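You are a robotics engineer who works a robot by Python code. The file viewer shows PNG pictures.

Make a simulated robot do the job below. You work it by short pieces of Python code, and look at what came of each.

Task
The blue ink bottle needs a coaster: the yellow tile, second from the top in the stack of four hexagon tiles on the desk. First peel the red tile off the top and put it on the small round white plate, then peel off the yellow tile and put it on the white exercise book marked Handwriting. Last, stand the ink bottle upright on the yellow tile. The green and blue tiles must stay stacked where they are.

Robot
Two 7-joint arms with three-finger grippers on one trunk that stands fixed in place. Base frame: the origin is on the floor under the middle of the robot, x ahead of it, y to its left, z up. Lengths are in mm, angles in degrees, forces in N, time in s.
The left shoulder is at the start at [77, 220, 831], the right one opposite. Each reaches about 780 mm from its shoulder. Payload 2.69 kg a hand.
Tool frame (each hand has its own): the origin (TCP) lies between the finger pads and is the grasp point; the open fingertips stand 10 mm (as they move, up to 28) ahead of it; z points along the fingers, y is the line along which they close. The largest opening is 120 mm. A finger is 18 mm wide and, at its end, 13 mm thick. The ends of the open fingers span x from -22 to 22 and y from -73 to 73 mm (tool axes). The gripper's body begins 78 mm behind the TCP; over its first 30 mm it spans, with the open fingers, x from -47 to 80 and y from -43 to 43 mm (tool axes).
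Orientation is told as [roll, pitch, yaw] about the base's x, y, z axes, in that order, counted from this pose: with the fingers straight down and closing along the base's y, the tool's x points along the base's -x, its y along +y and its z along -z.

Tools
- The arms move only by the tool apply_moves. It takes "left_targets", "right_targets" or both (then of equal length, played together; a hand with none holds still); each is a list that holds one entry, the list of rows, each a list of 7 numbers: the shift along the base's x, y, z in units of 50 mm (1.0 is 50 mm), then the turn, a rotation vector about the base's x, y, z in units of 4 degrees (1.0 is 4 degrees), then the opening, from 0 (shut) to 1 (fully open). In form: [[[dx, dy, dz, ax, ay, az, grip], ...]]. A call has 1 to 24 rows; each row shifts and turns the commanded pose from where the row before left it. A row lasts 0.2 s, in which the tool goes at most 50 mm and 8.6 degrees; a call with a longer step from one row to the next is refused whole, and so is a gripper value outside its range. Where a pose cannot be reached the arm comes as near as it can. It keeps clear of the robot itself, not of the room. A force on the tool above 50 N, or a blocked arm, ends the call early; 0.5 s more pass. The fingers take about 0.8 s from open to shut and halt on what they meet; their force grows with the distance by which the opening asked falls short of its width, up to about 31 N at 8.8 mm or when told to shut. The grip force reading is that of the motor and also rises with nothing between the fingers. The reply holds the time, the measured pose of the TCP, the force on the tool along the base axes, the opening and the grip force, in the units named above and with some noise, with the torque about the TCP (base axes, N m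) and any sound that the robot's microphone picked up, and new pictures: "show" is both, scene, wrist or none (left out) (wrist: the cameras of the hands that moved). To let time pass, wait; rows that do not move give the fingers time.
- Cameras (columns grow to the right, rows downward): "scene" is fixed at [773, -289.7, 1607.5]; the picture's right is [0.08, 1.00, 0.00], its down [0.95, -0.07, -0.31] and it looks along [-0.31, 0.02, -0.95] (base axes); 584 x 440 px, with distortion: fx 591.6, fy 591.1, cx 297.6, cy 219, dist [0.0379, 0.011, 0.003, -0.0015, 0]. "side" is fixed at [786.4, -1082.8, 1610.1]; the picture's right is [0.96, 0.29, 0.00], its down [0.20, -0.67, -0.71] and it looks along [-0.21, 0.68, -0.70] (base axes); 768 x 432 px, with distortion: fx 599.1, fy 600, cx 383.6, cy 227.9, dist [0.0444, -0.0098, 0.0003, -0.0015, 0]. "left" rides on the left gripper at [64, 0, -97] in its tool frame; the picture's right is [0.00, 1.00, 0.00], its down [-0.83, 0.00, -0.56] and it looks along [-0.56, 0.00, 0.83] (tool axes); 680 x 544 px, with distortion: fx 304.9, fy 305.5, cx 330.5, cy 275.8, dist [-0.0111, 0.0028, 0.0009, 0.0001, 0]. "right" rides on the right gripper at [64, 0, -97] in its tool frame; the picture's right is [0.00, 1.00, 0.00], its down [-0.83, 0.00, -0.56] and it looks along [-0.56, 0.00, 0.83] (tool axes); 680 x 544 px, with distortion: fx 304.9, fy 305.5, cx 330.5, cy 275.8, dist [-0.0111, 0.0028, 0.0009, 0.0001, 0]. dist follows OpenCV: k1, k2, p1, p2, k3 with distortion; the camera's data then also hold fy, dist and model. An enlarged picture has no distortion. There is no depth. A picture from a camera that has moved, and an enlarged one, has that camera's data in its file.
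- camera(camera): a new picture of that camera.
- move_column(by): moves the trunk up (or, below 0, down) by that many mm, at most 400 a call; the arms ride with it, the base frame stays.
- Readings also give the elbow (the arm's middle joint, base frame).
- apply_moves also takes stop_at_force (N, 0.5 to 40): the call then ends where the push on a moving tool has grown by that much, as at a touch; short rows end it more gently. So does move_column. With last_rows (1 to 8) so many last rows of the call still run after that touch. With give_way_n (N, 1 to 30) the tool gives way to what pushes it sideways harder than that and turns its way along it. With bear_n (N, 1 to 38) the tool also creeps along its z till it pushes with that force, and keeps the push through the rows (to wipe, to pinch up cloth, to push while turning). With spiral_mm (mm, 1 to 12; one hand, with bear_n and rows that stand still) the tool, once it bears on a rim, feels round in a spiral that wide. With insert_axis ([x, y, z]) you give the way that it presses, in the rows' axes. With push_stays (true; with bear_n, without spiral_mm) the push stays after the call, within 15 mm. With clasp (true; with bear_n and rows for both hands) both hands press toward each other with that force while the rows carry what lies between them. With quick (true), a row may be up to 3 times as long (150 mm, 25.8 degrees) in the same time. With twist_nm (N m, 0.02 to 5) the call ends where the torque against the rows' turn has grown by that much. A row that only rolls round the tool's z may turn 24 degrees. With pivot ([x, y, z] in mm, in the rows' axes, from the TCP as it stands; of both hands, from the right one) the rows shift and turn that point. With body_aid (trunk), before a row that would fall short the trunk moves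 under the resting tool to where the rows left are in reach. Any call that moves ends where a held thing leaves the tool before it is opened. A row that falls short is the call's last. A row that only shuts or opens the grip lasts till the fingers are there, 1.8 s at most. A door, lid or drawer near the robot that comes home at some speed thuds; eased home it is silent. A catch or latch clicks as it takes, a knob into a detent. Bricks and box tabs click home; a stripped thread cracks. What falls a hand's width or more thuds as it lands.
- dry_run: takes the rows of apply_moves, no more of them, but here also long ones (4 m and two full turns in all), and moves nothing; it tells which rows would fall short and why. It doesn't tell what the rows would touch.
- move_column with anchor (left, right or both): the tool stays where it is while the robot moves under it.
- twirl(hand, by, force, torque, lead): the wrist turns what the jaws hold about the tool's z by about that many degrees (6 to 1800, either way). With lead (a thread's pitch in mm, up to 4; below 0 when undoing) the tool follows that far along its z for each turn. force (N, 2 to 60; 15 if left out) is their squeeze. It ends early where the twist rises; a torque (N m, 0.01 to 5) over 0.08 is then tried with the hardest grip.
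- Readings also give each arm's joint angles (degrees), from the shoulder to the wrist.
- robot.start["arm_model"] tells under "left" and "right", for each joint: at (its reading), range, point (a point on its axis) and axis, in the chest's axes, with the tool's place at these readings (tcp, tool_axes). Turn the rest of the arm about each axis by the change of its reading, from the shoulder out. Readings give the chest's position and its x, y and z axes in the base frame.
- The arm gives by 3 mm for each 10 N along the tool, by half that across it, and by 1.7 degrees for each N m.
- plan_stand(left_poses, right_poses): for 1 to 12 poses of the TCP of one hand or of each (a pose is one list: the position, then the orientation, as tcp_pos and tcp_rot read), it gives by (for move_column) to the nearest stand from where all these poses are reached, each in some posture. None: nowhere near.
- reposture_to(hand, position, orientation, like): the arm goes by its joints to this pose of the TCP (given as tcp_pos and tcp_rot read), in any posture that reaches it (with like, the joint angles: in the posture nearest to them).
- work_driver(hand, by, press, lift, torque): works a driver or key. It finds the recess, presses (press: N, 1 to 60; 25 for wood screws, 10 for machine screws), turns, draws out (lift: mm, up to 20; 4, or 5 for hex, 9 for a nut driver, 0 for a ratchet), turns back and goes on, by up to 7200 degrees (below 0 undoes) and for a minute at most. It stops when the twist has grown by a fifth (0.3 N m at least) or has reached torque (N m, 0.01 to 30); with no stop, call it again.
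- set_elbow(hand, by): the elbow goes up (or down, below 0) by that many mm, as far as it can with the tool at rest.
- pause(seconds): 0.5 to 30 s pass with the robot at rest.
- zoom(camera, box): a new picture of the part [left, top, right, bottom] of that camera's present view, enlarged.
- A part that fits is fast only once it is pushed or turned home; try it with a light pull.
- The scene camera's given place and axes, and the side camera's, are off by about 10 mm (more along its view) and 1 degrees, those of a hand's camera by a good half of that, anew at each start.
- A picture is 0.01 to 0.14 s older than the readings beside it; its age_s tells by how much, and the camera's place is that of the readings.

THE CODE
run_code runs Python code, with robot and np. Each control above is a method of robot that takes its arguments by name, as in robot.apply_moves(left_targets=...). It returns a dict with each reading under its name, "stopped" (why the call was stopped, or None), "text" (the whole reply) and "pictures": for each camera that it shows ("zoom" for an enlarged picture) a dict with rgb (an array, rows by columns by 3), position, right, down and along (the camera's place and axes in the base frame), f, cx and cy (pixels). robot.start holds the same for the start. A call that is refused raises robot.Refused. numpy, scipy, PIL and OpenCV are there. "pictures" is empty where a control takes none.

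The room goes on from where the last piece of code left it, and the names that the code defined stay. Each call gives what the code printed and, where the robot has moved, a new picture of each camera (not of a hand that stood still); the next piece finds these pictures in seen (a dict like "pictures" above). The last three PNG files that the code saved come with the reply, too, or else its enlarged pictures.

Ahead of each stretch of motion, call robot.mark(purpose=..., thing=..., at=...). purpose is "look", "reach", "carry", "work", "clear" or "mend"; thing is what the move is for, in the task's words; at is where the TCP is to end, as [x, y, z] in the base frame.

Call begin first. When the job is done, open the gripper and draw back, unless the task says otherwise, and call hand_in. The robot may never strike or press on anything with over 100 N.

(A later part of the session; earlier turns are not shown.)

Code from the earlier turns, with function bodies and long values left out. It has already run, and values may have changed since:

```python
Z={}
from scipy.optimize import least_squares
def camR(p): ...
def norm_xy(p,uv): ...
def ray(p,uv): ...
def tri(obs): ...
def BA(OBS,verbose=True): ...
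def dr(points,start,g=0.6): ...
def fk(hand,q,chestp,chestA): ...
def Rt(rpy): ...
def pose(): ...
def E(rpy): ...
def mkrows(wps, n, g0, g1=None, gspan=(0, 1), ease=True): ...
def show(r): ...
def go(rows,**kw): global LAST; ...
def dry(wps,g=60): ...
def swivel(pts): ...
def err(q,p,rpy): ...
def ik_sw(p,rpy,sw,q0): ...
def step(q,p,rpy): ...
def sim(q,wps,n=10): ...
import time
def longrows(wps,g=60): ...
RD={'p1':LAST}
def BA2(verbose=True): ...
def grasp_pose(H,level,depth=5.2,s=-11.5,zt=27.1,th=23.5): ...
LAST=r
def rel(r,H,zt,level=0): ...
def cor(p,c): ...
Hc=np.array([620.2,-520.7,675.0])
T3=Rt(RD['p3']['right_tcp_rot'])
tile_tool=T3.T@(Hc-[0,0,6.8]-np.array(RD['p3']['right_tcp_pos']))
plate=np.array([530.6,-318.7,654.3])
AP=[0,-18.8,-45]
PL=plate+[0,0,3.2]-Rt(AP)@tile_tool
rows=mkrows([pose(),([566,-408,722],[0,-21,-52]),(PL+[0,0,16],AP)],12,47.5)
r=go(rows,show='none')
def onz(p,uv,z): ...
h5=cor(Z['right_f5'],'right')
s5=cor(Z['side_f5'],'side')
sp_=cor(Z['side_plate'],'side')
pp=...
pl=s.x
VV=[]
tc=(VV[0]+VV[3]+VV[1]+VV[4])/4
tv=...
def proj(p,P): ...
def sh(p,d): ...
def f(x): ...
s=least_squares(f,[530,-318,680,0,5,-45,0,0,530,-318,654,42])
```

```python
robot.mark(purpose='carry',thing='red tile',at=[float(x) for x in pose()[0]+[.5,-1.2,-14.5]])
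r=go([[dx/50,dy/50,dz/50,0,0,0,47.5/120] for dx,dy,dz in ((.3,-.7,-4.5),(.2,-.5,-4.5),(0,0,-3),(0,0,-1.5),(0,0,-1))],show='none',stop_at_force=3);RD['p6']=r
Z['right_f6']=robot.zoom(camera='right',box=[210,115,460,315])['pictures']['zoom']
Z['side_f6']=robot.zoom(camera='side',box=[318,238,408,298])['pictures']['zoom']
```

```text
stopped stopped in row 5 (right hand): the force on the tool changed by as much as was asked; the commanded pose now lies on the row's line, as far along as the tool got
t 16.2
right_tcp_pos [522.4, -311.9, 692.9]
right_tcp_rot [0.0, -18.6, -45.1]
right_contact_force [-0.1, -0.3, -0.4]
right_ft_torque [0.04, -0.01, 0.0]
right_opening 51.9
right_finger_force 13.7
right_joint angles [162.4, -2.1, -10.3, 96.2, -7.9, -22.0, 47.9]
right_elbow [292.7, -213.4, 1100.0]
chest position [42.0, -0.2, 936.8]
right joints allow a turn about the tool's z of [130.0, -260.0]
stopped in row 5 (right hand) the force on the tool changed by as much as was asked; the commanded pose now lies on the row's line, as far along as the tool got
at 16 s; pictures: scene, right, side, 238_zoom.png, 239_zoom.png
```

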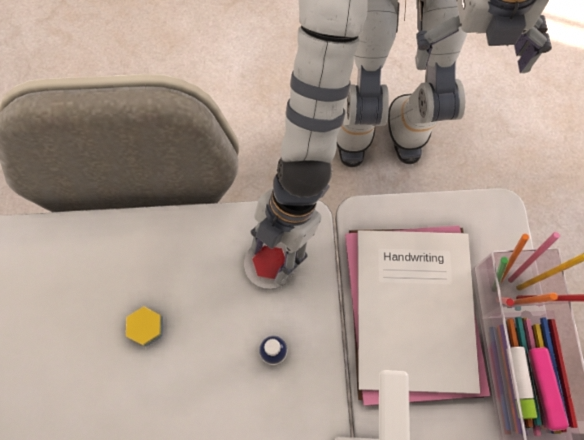

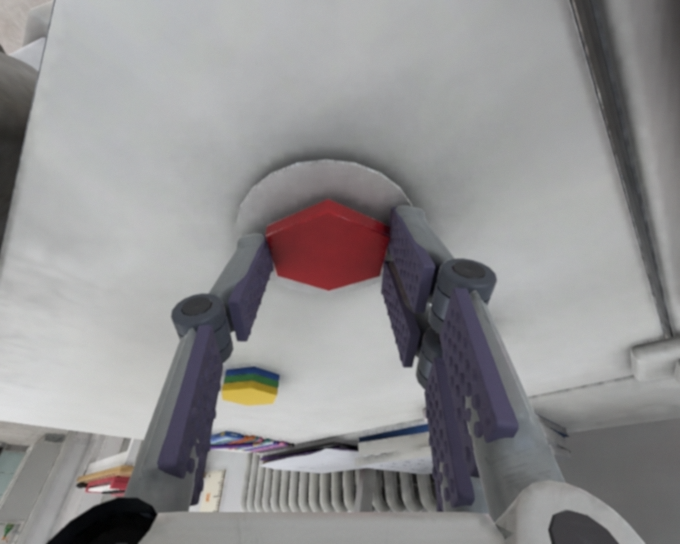

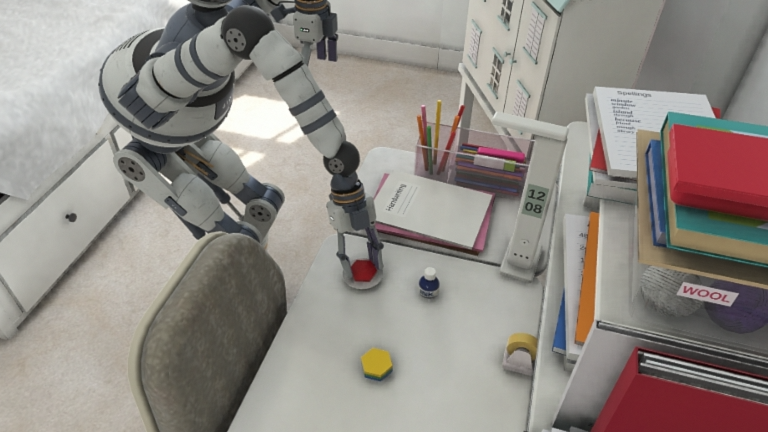

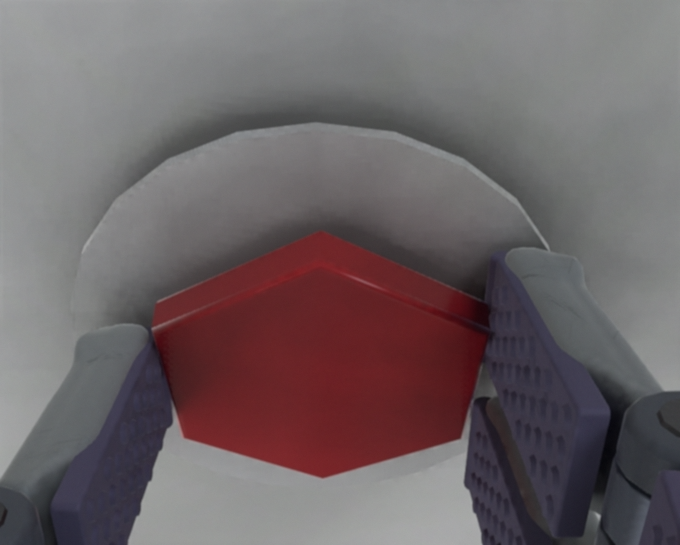

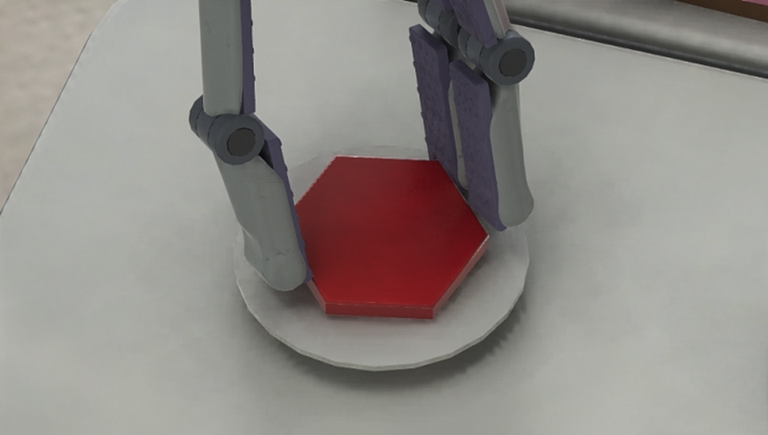

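```python
p,a=pose()
robot.mark(purpose='clear',thing='red tile',at=[float(x) for x in p+[0,0,22]])
r=go([[0,0,0,0,0,0,g/120] for g in (53,58,62)]+[[0,0,dz/50,0,0,0,64/120] for dz in (3,8,11)],show='none')
G2=np.array(RD['p3']['right_tcp_pos'])-[0,0,6.8];A2=[0,-23.6,-60.2]
robot.mark(purpose='reach',thing='yellow tile',at=[float(x) for x in G2])
r=go(mkrows([pose(),([566,-408,730],[0,-21,-52]),(G2+[-3,4,20],A2)],10,64,60,gspan=(0.4,.5)),show='none');RD['p7']=r
print(G2)
Z['right_f7']=robot.zoom(camera='right',box=[210,125,460,325])['pictures']['zoom']
Z['side_f7']=robot.zoom(camera='side',box=[332,328,422,388])['pictures']['zoom']
Z['side_pl7']=robot.zoom(camera='scene',box=[225,229,315,299])['pictures']['zoom']
```

```text
stopped None
t 18.1
right_tcp_pos [522.9, -311.5, 716.4]
right_tcp_rot [0.1, -18.6, -45.1]
right_contact_force [1.2, -0.6, 0.0]
right_ft_torque [0.0, -0.01, -0.01]
right_opening 64.4
right_finger_force 0.1
right_joint angles [165.7, -2.0, -10.1, 96.5, -7.9, -24.9, 47.1]
right_elbow [285.8, -214.6, 1113.0]
chest position [42.1, -0.2, 936.8]
right joints allow a turn about the tool's z of [130.0, -260.0]
stopped None
t 20.5
right_tcp_pos [612.0, -506.9, 712.2]
right_tcp_rot [0.0, -23.3, -60.3]
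right_contact_force [-0.5, -0.3, -0.9]
right_ft_torque [0.02, -0.03, -0.05]
right_opening 60.5
right_finger_force 0.2
right_joint angles [137.2, 18.7, -16.1, 35.8, -5.7, -51.9, 42.4]
right_elbow [328.1, -321.9, 982.0]
chest position [42.1, -0.3, 936.8]
right joints allow a turn about the tool's z of [140.0, -230.0]
[ 613.4 -509.8  693.1]
at 20 s; pictures: scene, right, side, 243_zoom.png, 244_zoom.png, 245_zoom.png
```

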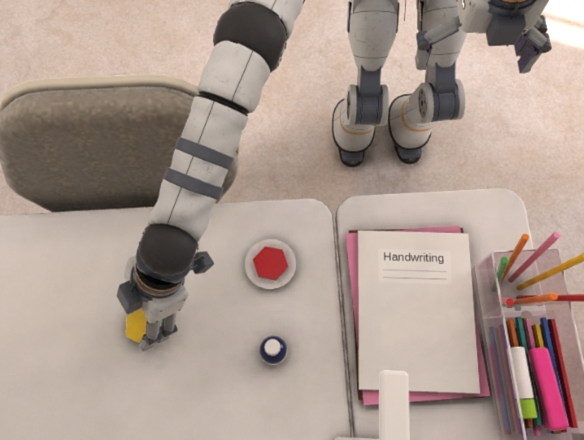

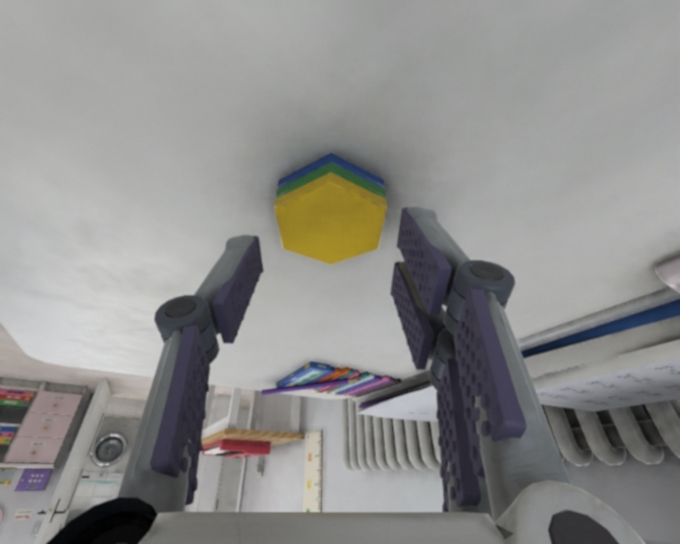

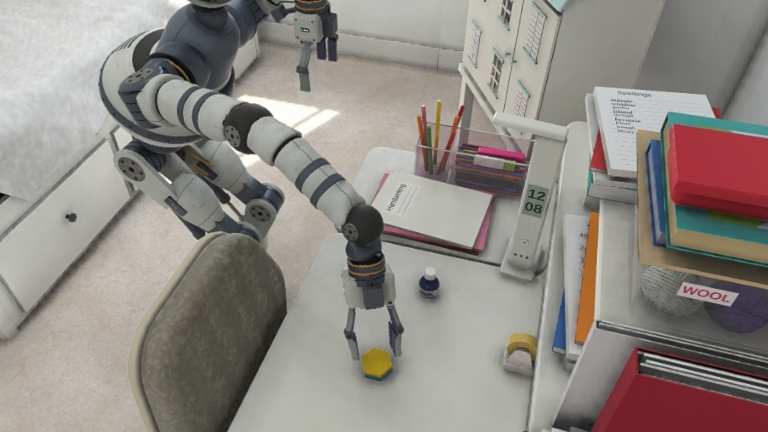

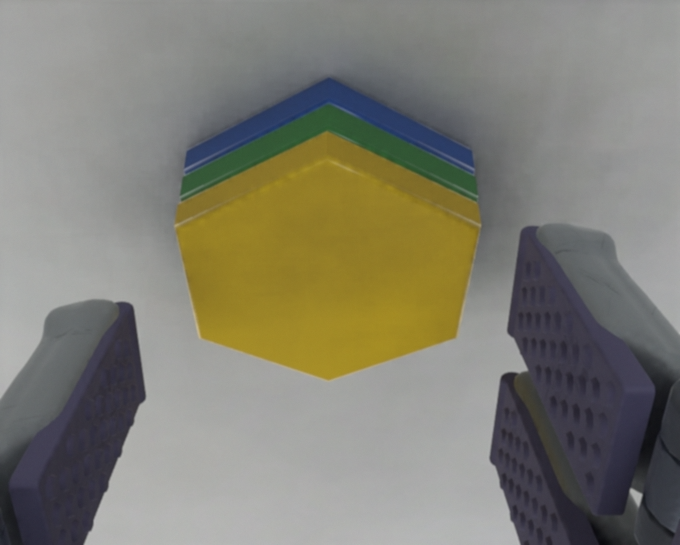

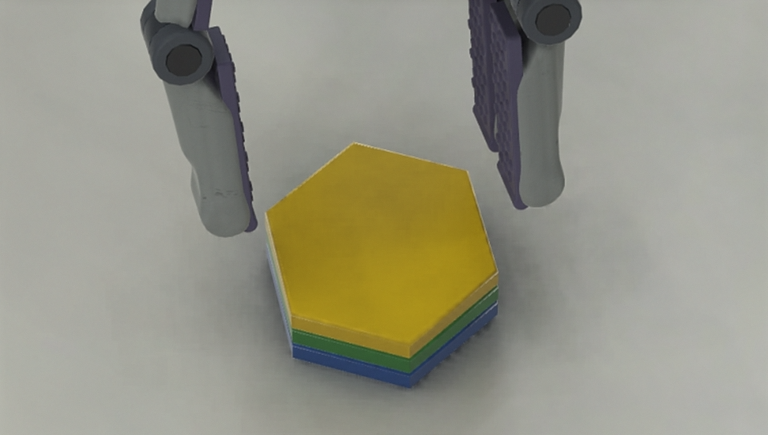

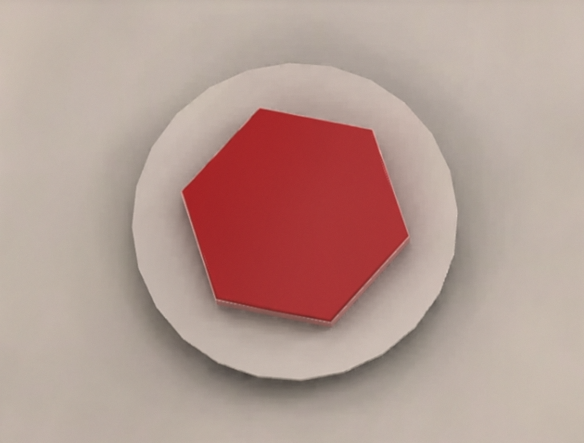

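```python
def hexfit(pic,obs,Rr=30.1):
    p=cor(pic,'right')
    def f(x): return np.concatenate([proj(p,x[:3]+[Rr*np.cos(np.radians(a+x[3])),Rr*np.sin(np.radians(a+x[3])),-l*6.8])-u for a,l,u in obs])
    s=least_squares(f,[620,-520,670,0]);return s.x,np.sqrt(np.mean(s.fun**2))
def intool(r,P): return Rt(r['right_tcp_rot']).T@(P-np.array(r['right_tcp_pos']))
h3,e3=hexfit(Z['right_f3'],[(120,0,(317,161)),(180,0,(105,245)),(60,0,(528,246)),(-120,0,(144,377)),(0,0,(492,378)),(-60,0,(319,428))])
h7,e7=hexfit(Z['right_f7'],[(120,0,(328,162)),(180,0,(175,228)),(60,0,(481,228)),(-120,0,(199,338)),(0,0,(457,337)),(-60,0,(329,380))])
t3=intool(RD['p3'],h3[:3]);t7=intool(RD['p7'],h7[:3]);print(h3,e3,t3);print(h7,e7,t7)
d=Rt(RD['p7']['right_tcp_rot'])@(t7-t3);print('visual',d,'kin',G2-pose()[0])
assert np.linalg.norm(d-(G2-pose()[0]))<2.5
robot.mark(purpose='reach',thing='yellow tile',at=[float(x) for x in pose()[0]+d])
p,a=pose()
r=go(mkrows([(p,a),(p+d,a)],4,60),show='none');RD['p8']=r
Z['right_f8']=robot.zoom(camera='right',box=[235,165,435,325])['pictures']['zoom']
Z['side_f8']=robot.zoom(camera='side',box=[332,328,422,388])['pictures']['zoom']
```

```text
[ 6.20165760e+02 -5.20772931e+02  6.75620213e+02 -3.74758727e-01] 1.0676924324073496 [-1.99130451  0.49103656 27.41317854]
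[ 6.20751479e+02 -5.21247883e+02  6.66589734e+02 -2.58837021e-01] 1.2582099941526228 [ 2.61193692  0.49302728 48.53536026]
visual [  2.04646411  -3.58381559 -21.22038281] kin [  1.4  -2.9 -19.1]
stopped None
t 21.7
right_tcp_pos [613.9, -511.3, 688.5]
right_tcp_rot [0.0, -23.5, -60.5]
right_contact_force [-0.4, -1.0, 0.3]
right_ft_torque [-0.03, -0.01, -0.02]
right_opening 60.5
right_finger_force 0.0
right_joint angles [133.1, 19.3, -15.3, 32.5, -5.1, -51.2, 42.6]
right_elbow [330.6, -325.4, 961.5]
chest position [42.1, -0.2, 936.9]
right joints allow a turn about the tool's z of [140.0, -230.0]
at 22 s; pictures: scene, right, side, 248_zoom.png, 249_zoom.png
```

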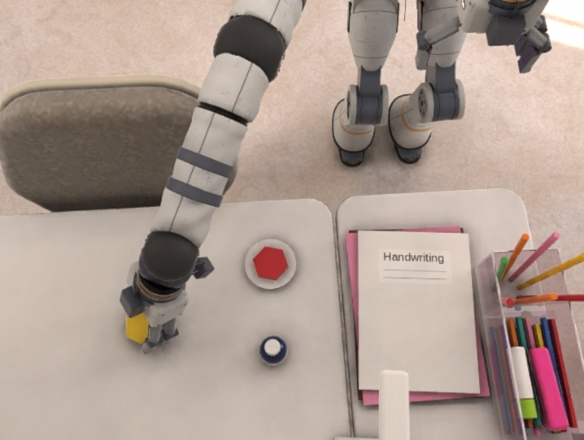

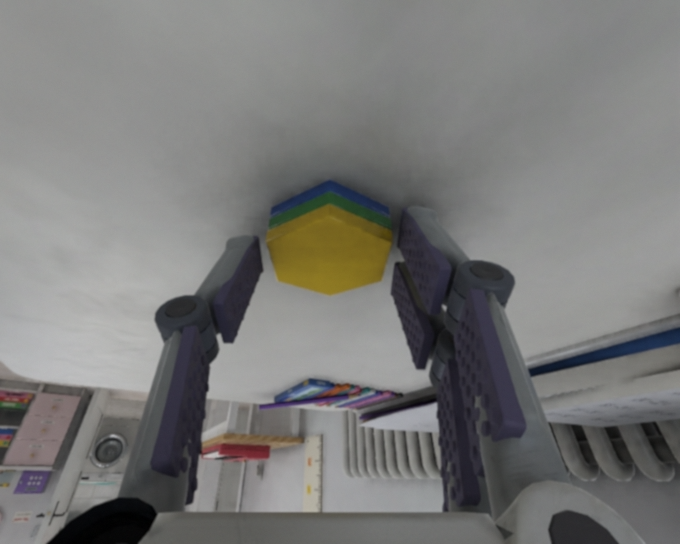

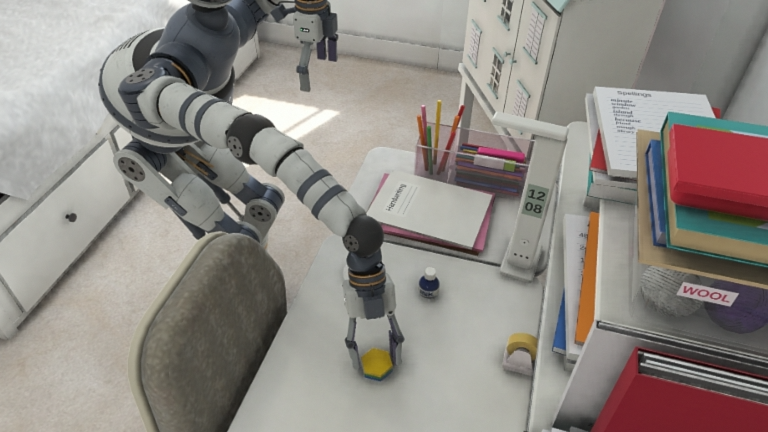

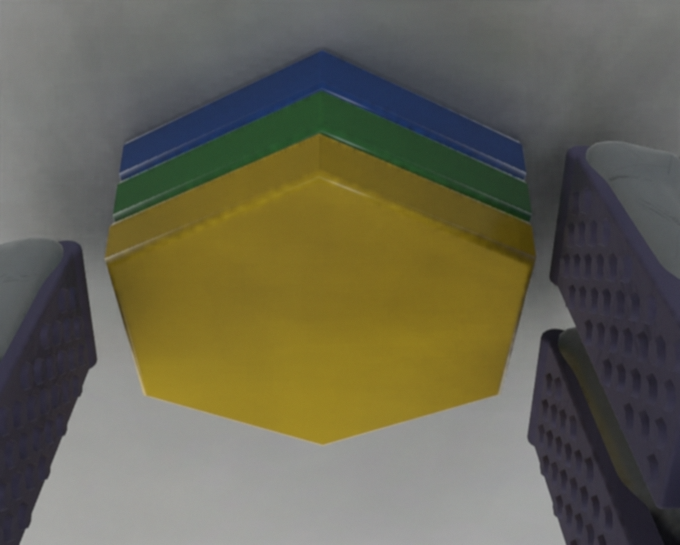

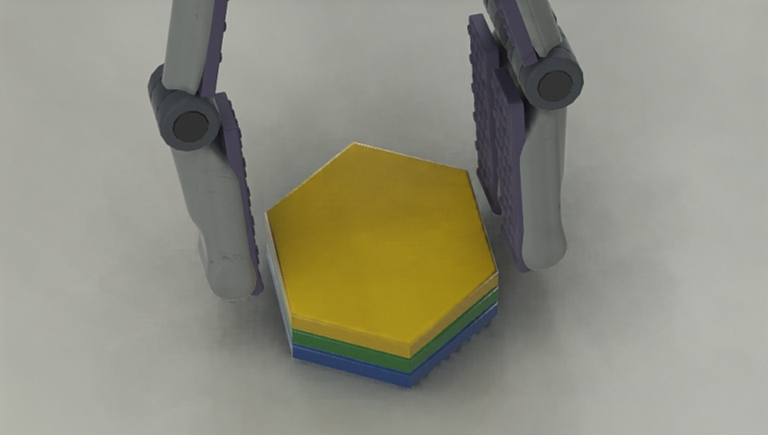

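```python
h8,e8=hexfit(Z['right_f8'],[(120,0,(320,179)),(180,0,(105,263)),(60,0,(536,263)),(-120,0,(144,395)),(0,0,(499,394)),(-60,0,(323,444))])
t8=intool(RD['p8'],h8[:3]);d=Rt(RD['p8']['right_tcp_rot'])@(t8-t3);print(h8,e8,d)
assert np.linalg.norm(d)<5
robot.mark(purpose='reach',thing='yellow tile',at=[float(x) for x in pose()[0]+d])
r=go([[*(float(x) for x in d/100),0,0,0,60/120]]*2,show='none');RD['p9']=r
Z['right_f9']=robot.zoom(camera='right',box=[235,165,435,325])['pictures']['zoom']
Z['side_f9']=robot.zoom(camera='side',box=[332,328,422,388])['pictures']['zoom']
```

```text
[ 6.20926583e+02 -5.21145060e+02  6.67893286e+02 -2.72566940e-01] 1.2521494444155645 [0.31729797 1.0163788  3.7387863 ]
stopped None
t 22.5
right_tcp_pos [614.1, -509.8, 694.9]
right_tcp_rot [0.1, -23.5, -60.3]
right_contact_force [-0.8, -0.2, -0.2]
right_ft_torque [-0.01, 0.01, 0.01]
right_opening 60.5
right_finger_force 0.0
right_joint angles [134.0, 19.1, -15.5, 33.3, -5.2, -51.2, 42.7]
right_elbow [331.6, -326.9, 964.1]
chest position [42.1, -0.2, 936.9]
right joints allow a turn about the tool's z of [140.0, -230.0]
at 23 s; pictures: scene, right, side, 252_zoom.png, 253_zoom.png
```

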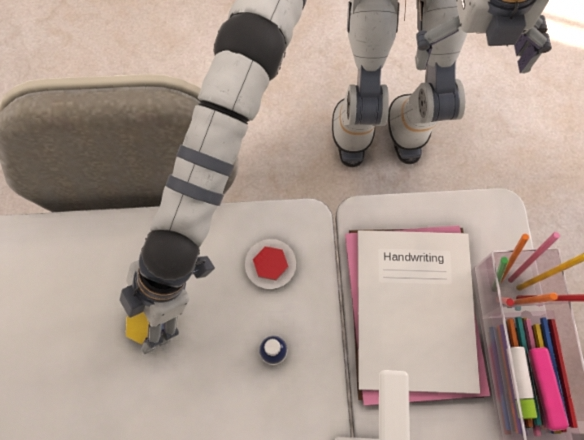

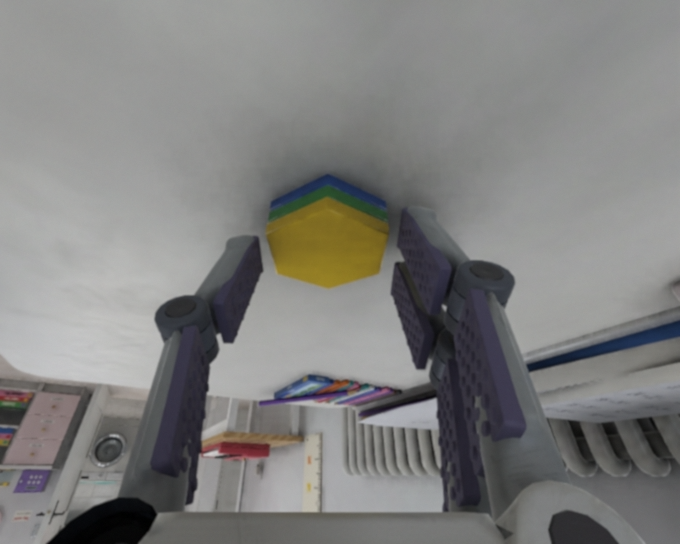

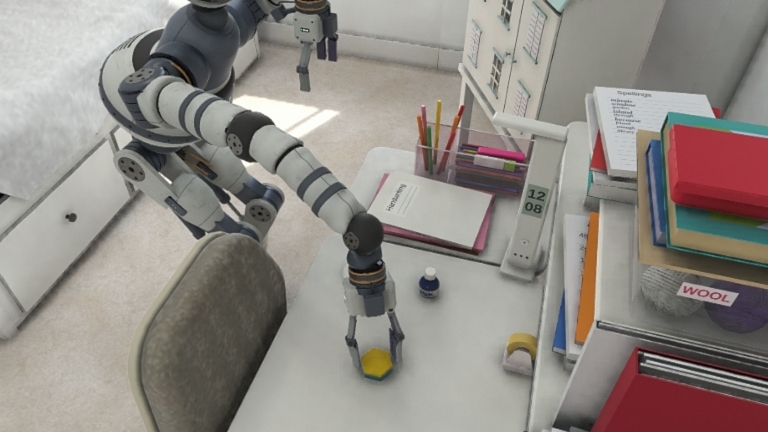

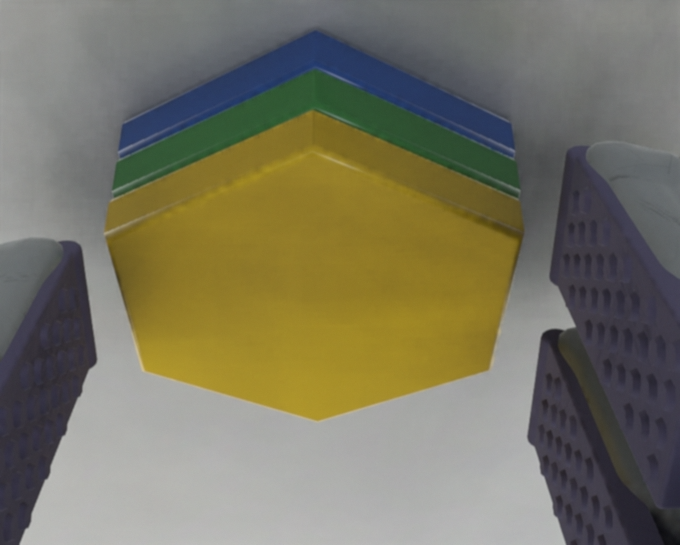

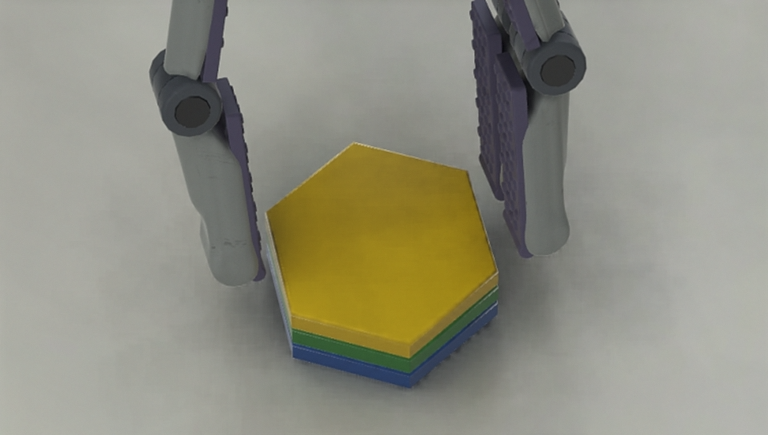

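```python
h9,e9=hexfit(Z['right_f9'],[(120,0,(314,154)),(180,0,(105,238)),(60,0,(523,238)),(-120,0,(142,370)),(0,0,(490,370)),(-60,0,(318,421))])
t9=intool(RD['p9'],h9[:3]);print(h9,e9,Rt(RD['p9']['right_tcp_rot'])@(t9-t3))
print(Z['right_f8']['position'],Z['right_f9']['position'],seen['right']['position'],Z['right_f2']['position'],Z['right_f3']['position'])
for i in range(3):
    time.sleep(.3)
    rr=robot.zoom(camera='right',box=[235,165,435,325]);print(rr['text'][:200],rr['pictures']['zoom']['position'])
```

```text
[ 6.20687087e+02 -5.21182769e+02  6.66366521e+02 -4.14592922e-01] 1.093612922094123 [-0.2014525  -0.56883235 -4.18880238]
[ 566.8 -426.3  753.5] [ 566.8 -424.8  756.8] [ 566.8 -424.8  756.8] [ 565.9 -425.5  763.1] [ 566.1 -424.6  763.8]
3.39 times; it has an f, cx and cy of its own [ 566.8 -424.8  756.8]
3.39 times; it has an f, cx and cy of its own [ 566.8 -424.8  756.8]
3.39 times; it has an f, cx and cy of its own [ 566.8 -424.8  756.8]
at 23 s; pictures: 255_zoom.png, 256_zoom.png, 257_zoom.png
```

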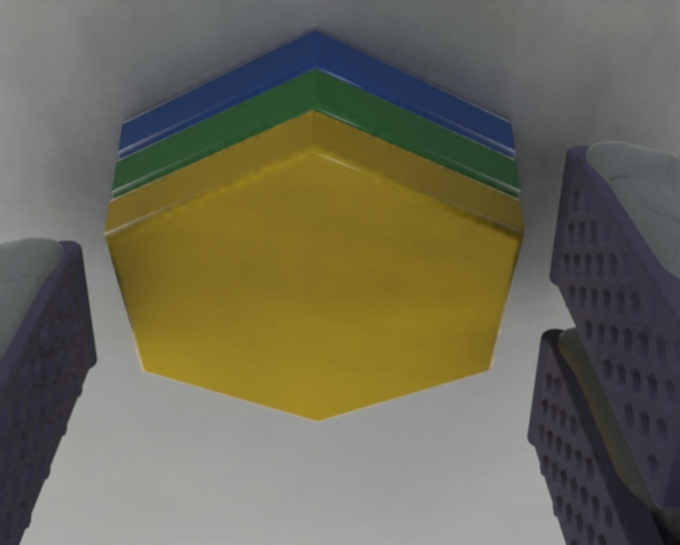

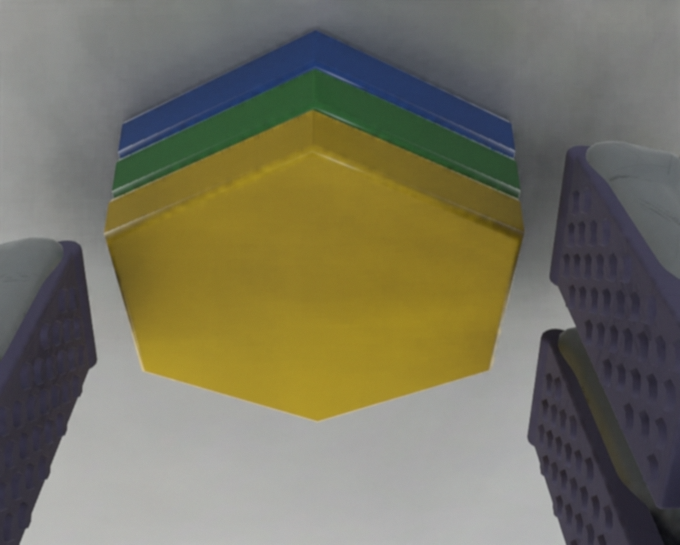

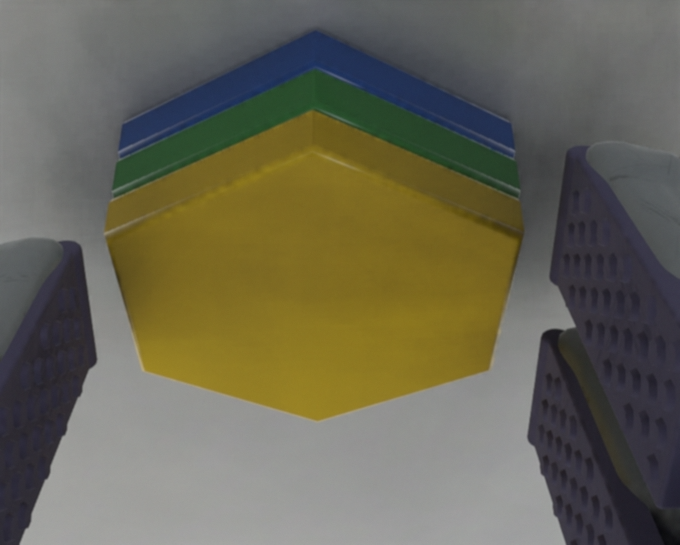

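```python
def camrel(h,pic): return camR(pic)@(h[:3]-pic['position'])
c3=camrel(h3,Z['right_f3'])
def need(h,pic): return camR(pic).T@(camrel(h,pic)-c3)
print(need(h8,Z['right_f8']),need(h9,Z['right_f9']))
r=go([[-.1/50,-.2/50,-.8/50,0,0,0,56/120],[-.1/50,-.2/50,-.7/50,0,0,0,56/120]],show='none');RD['p10']=r
Z['right_f10']=robot.zoom(camera='right',box=[235,165,435,325])['pictures']['zoom']
Z['side_f10']=robot.zoom(camera='side',box=[332,328,422,388])['pictures']['zoom']
print(Z['right_f10']['position'])
```

```text
[0.16162331 0.71608402 3.29696793] [ 0.02271469 -0.63928    -1.66508586]
stopped None
t 23.7
right_tcp_pos [613.3, -509.3, 693.3]
right_tcp_rot [0.1, -23.5, -60.3]
right_contact_force [0.1, 0.4, -0.8]
right_ft_torque [0.03, 0.0, 0.0]
right_opening 56.4
right_finger_force 0.0
right_joint angles [133.5, 19.3, -15.4, 32.9, -5.1, -51.2, 42.6]
right_elbow [331.9, -323.1, 958.7]
chest position [42.1, -0.3, 936.8]
right joints allow a turn about the tool's z of [140.0, -230.0]
[ 566.7 -425.1  756.5]
at 24 s; pictures: scene, right, side, 259_zoom.png, 260_zoom.png
```

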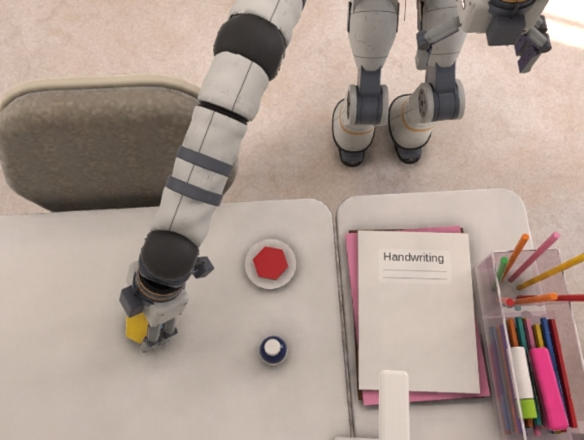

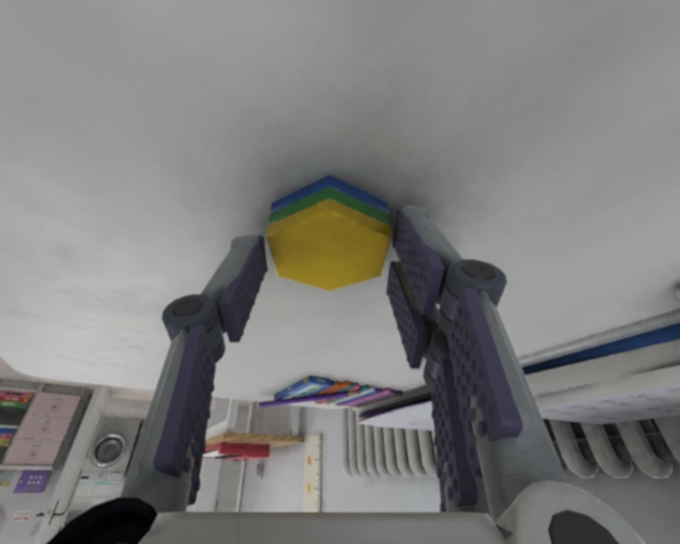

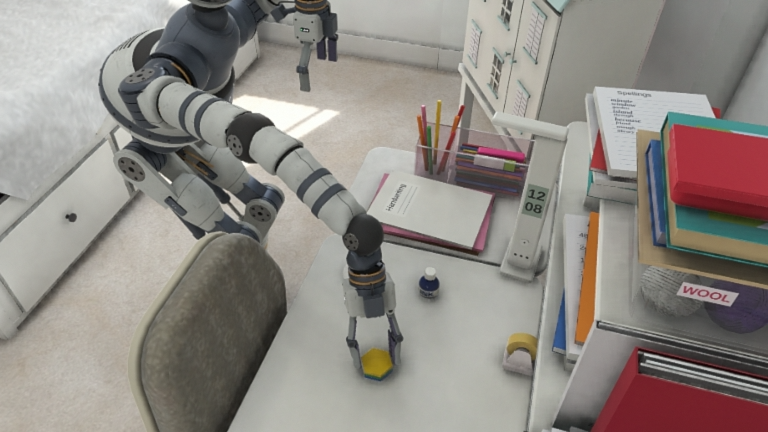

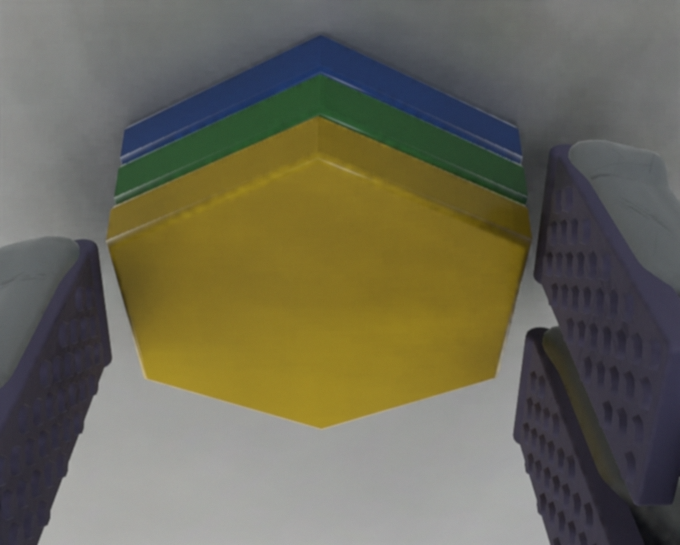

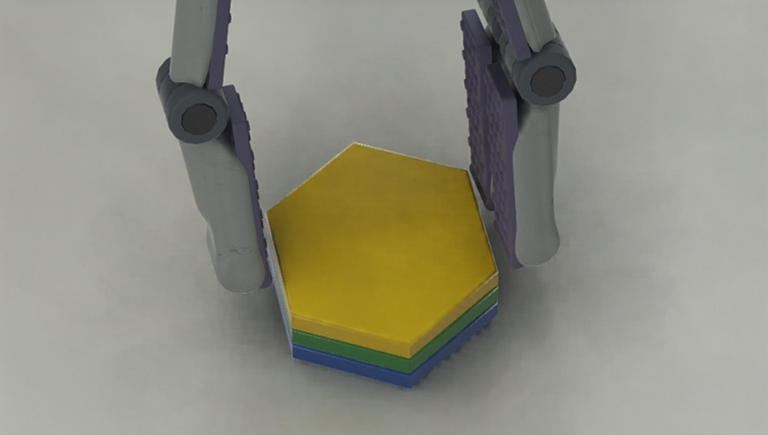

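```python
r=go([[0,0,0,0,0,0,g/120] for g in (51.5,47.5,47.5)],show='none');RD['p11']=r
assert 50<r['right_opening']<53.5 and r['right_finger_force']>8
robot.mark(purpose='carry',thing='yellow tile',at=[600,-100,700])
r=go([[0,0,dz/50,0,0,0,47.5/120] for dz in (2,3,5,6,6)],show='none');RD['p12']=r
Z['right_f12']=robot.zoom(camera='right',box=[210,125,460,325])['pictures']['zoom']
Z['side_f12']=robot.zoom(camera='side',box=[332,328,422,388])['pictures']['zoom']
book=np.array([612,-98,666.5])
for by in (-10,0,10):
    AB=[0,-18.8,by];BK=book+[0,0,3.2]-Rt(AB)@tile_tool
    rows=mkrows([pose(),([565,-318,755],[0,-21,-30+by/2]),(BK+[0,0,18],AB)],17,47.5)
    print(by,BK,robot.dry_run(right_targets=[rows+longrows([(BK+[0,0,18],AB),(BK,AB)],47.5)])['text'])
```

```text
stopped None
t 24.6
right_tcp_pos [613.4, -509.3, 693.5]
right_tcp_rot [0.1, -23.5, -60.3]
right_contact_force [-0.2, 0.6, 0.2]
right_ft_torque [0.03, -0.02, -0.05]
right_opening 52.1
right_finger_force 13.4
right_joint angles [133.5, 19.3, -15.4, 32.8, -5.1, -51.2, 42.6]
right_elbow [331.9, -323.1, 958.7]
chest position [42.1, -0.2, 936.8]
left_mean force [0.05, -0.25, 0.18]
right_mean force [-0.15, 0.06, 0.43]
right joints allow a turn about the tool's z of [140.0, -230.0]
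stopped None
t 26.0
right_tcp_pos [614.6, -511.2, 715.6]
right_tcp_rot [0.0, -23.5, -60.4]
right_contact_force [-0.6, 0.7, 0.5]
right_ft_torque [0.01, -0.02, 0.0]
right_opening 52.1
right_finger_force 13.2
right_joint angles [136.6, 19.0, -16.0, 34.0, -5.5, -52.8, 42.1]
right_elbow [331.5, -323.2, 978.2]
chest position [42.1, -0.2, 936.9]
right joints allow a turn about the tool's z of [140.0, -230.0]
-10 [602.02487578 -96.83078249 702.39663327] every row is in reach
0 [601.97338784 -98.58070767 702.39663327] every row is in reach
10 [ 602.22655344 -100.31298834  702.39663327] every row is in reach
at 26 s; pictures: scene, right, side, 264_zoom.png, 265_zoom.png
```

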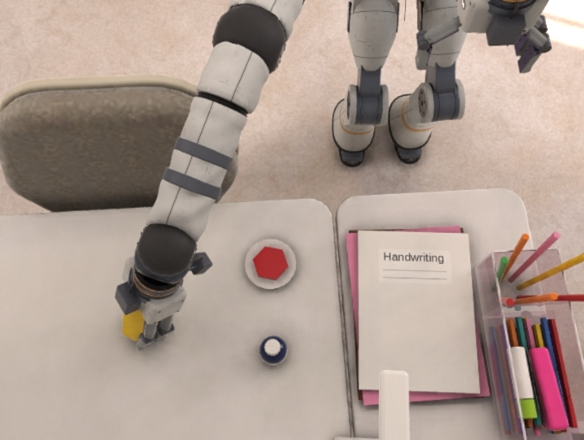

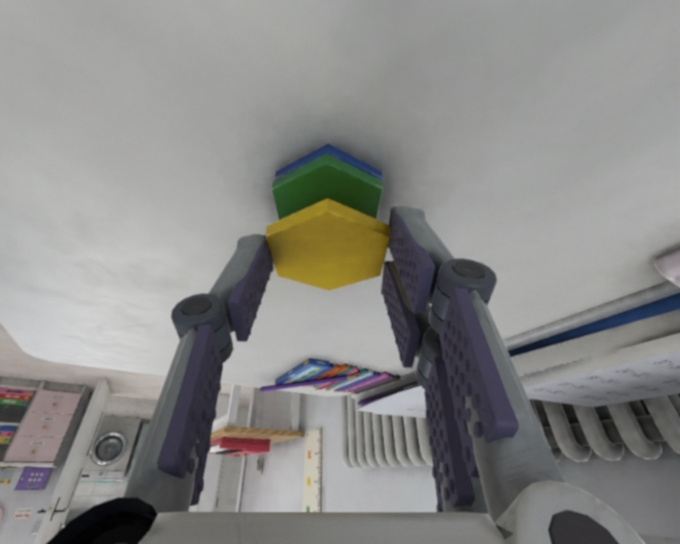

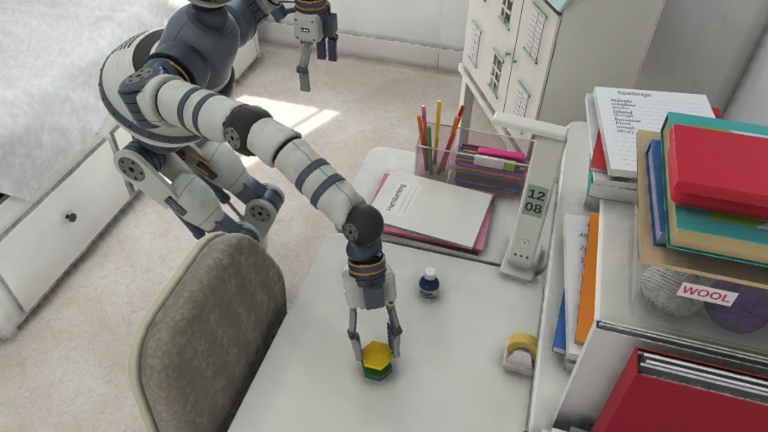

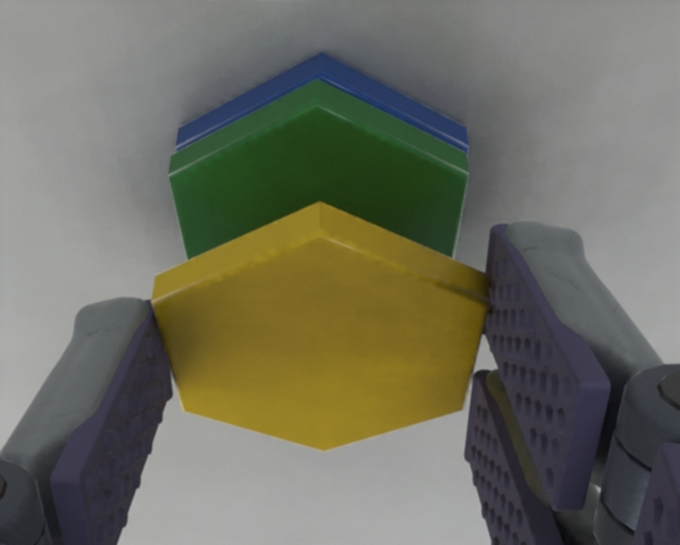

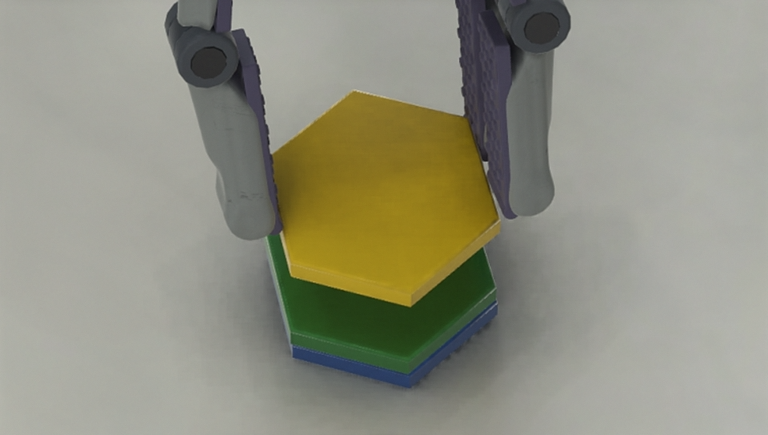

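```python
book=np.array([615,-104,666.5]);AB=[0,-18.8,12];BK=book+[0,0,3.2]-Rt(AB)@tile_tool
wp=[pose(),([568,-318,755],[0,-21,-24]),(BK+[0,0,18],AB)]
CP,CA=LAST['chest position'],LAST['chest axes'];sim(np.array(LAST['right_joint angles']),wp)
rows=mkrows(wp,19,47.5)
t=robot.dry_run(right_targets=[rows+longrows([(BK+[0,0,18],AB),(BK,AB)],47.5)])['text'];print(t);assert 'every' in t
robot.mark(purpose='carry',thing='yellow tile',at=[float(x) for x in BK])
r=go(rows,show='none');RD['p13']=r
Z['right_f13']=robot.zoom(camera='right',box=[210,115,460,315])['pictures']['zoom']
Z['side_f13']=robot.zoom(camera='side',box=[350,160,510,260])['pictures']['zoom']
```

```text
[ 568. -318.  755.] [  0. -21. -24.] q [167.   6.  -6.  88. -13. -29.  25.] elb [ 278. -255. 1118.] wr [ 496. -286.  961.] sw 1 err 0.0
[ 605. -107.  720.] [  0. -19.  12.] q [155.  -4.  15.  72. -17. -35.  11.] elb [ 315. -193. 1067.] wr [ 536. -121.  929.] sw 10 err 0.0
every row is in reach
stopped None
t 30.2
right_tcp_pos [602.9, -105.8, 719.9]
right_tcp_rot [0.0, -18.6, 12.1]
right_contact_force [0.0, 0.0, -0.2]
right_ft_torque [-0.01, 0.01, 0.0]
right_opening 52.1
right_finger_force 13.7
right_joint angles [155.3, -3.5, 15.9, 73.1, -18.8, -34.6, 11.8]
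right_elbow [312.8, -193.8, 1069.3]
chest position [43.3, 0.7, 937.7]
right joints allow a turn about the tool's z of [110.0, -210.0]
at 30 s; pictures: scene, right, side, 272_zoom.png, 273_zoom.png
```

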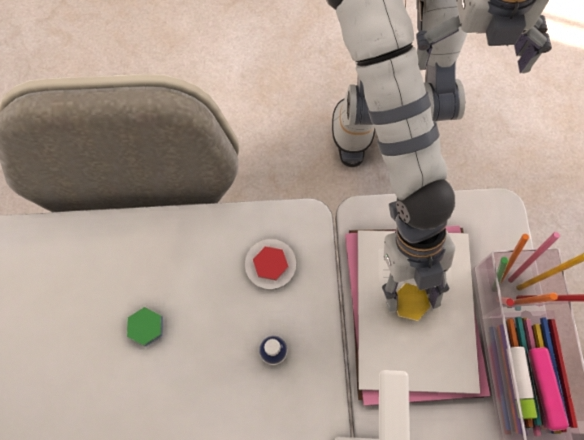

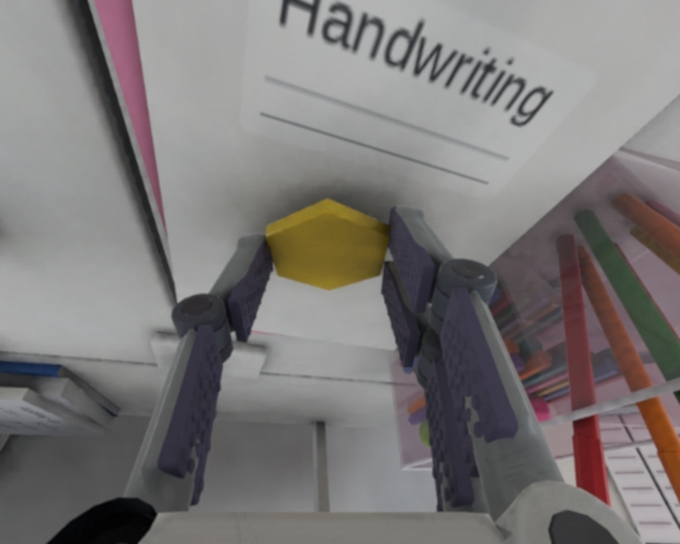

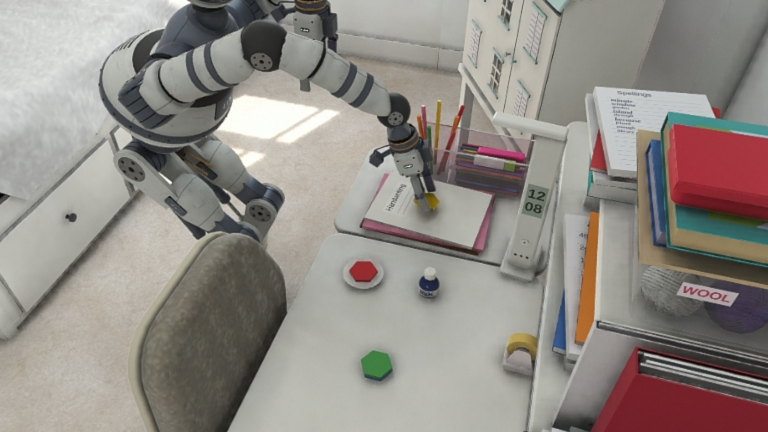

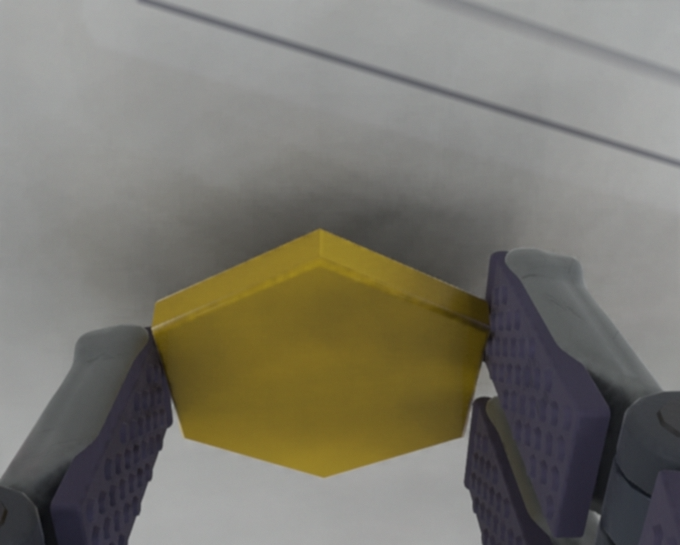

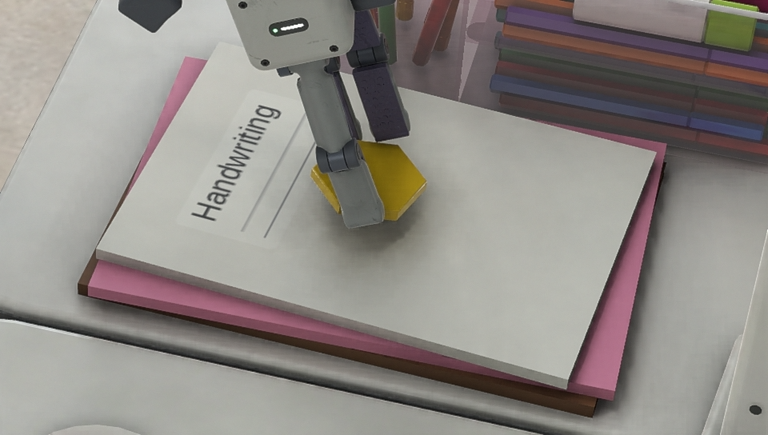

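```python
hr=cor(seen['right'],'right')
a_,e=tri([(hr,(260,113)),(cor(Z['scene_book'],'scene'),(180,131)),(cor(Z['side_f13'],'side'),(264,237)),(cor(Z['left_book'],'left'),(217,178))]);print(a_,e)
b_,e=tri([(hr,(488,183)),(cor(Z['scene_book'],'scene'),(303,134)),(cor(Z['left_book'],'left'),(385,189))]);print(b_,e)
L=np.linalg.norm(a_-b_);L2=np.linalg.norm(onz(hr,(260,113),666)-onz(hr,(488,183),666));zb=hr['position'][2]-(hr['position'][2]-666)*L/L2;print(L,L2,zb)
gap=pose()[0][2]-(692.0-656.3)-zb;print('gap',gap);assert 12<gap<24
robot.mark(purpose='carry',thing='yellow tile',at=[float(x) for x in pose()[0]-[0,0,gap]])
steps=[(gap-4)/3]*3+[1.5,1,1,1,1,1,1]
r=go([[0,0,-float(dz)/50,0,0,0,47.5/120] for dz in steps],show='none',stop_at_force=2.5);RD['p14']=r
Z['right_f14']=robot.zoom(camera='right',box=[210,115,460,315])['pictures']['zoom']
Z['side_f14']=robot.zoom(camera='side',box=[385,180,475,235])['pictures']['zoom']
```

```text
[ 569.98672563 -137.6125814   666.91286608] [2.7, 1.8, 0.7, 0.9]
[580.44317553 -33.85319182 664.52218851] [0.6, 0.4, 0.4]
104.31233681435617 105.09565636894844 666.8993533303468
gap 17.300646669653133
stopped stopped in row 7 (right hand): the force on the tool changed by as much as was asked; the commanded pose now lies on the row's line, as far along as the tool got
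t 32.0
right_tcp_pos [604.6, -105.1, 705.9]
right_tcp_rot [0.0, -18.6, 12.1]
right_contact_force [0.5, -0.2, 0.4]
right_ft_torque [0.03, 0.0, 0.02]
right_opening 52.1
right_finger_force 13.9
right_joint angles [153.3, -3.9, 15.4, 72.5, -18.9, -33.1, 12.0]
right_elbow [320.7, -194.2, 1059.0]
chest position [43.2, 0.7, 937.6]
right joints allow a turn about the tool's z of [110.0, -210.0]
stopped in row 7 (right hand) the force on the tool changed by as much as was asked; the commanded pose now lies on the row's line, as far along as the tool got
at 32 s; pictures: scene, right, side, 276_zoom.png, 277_zoom.png
```

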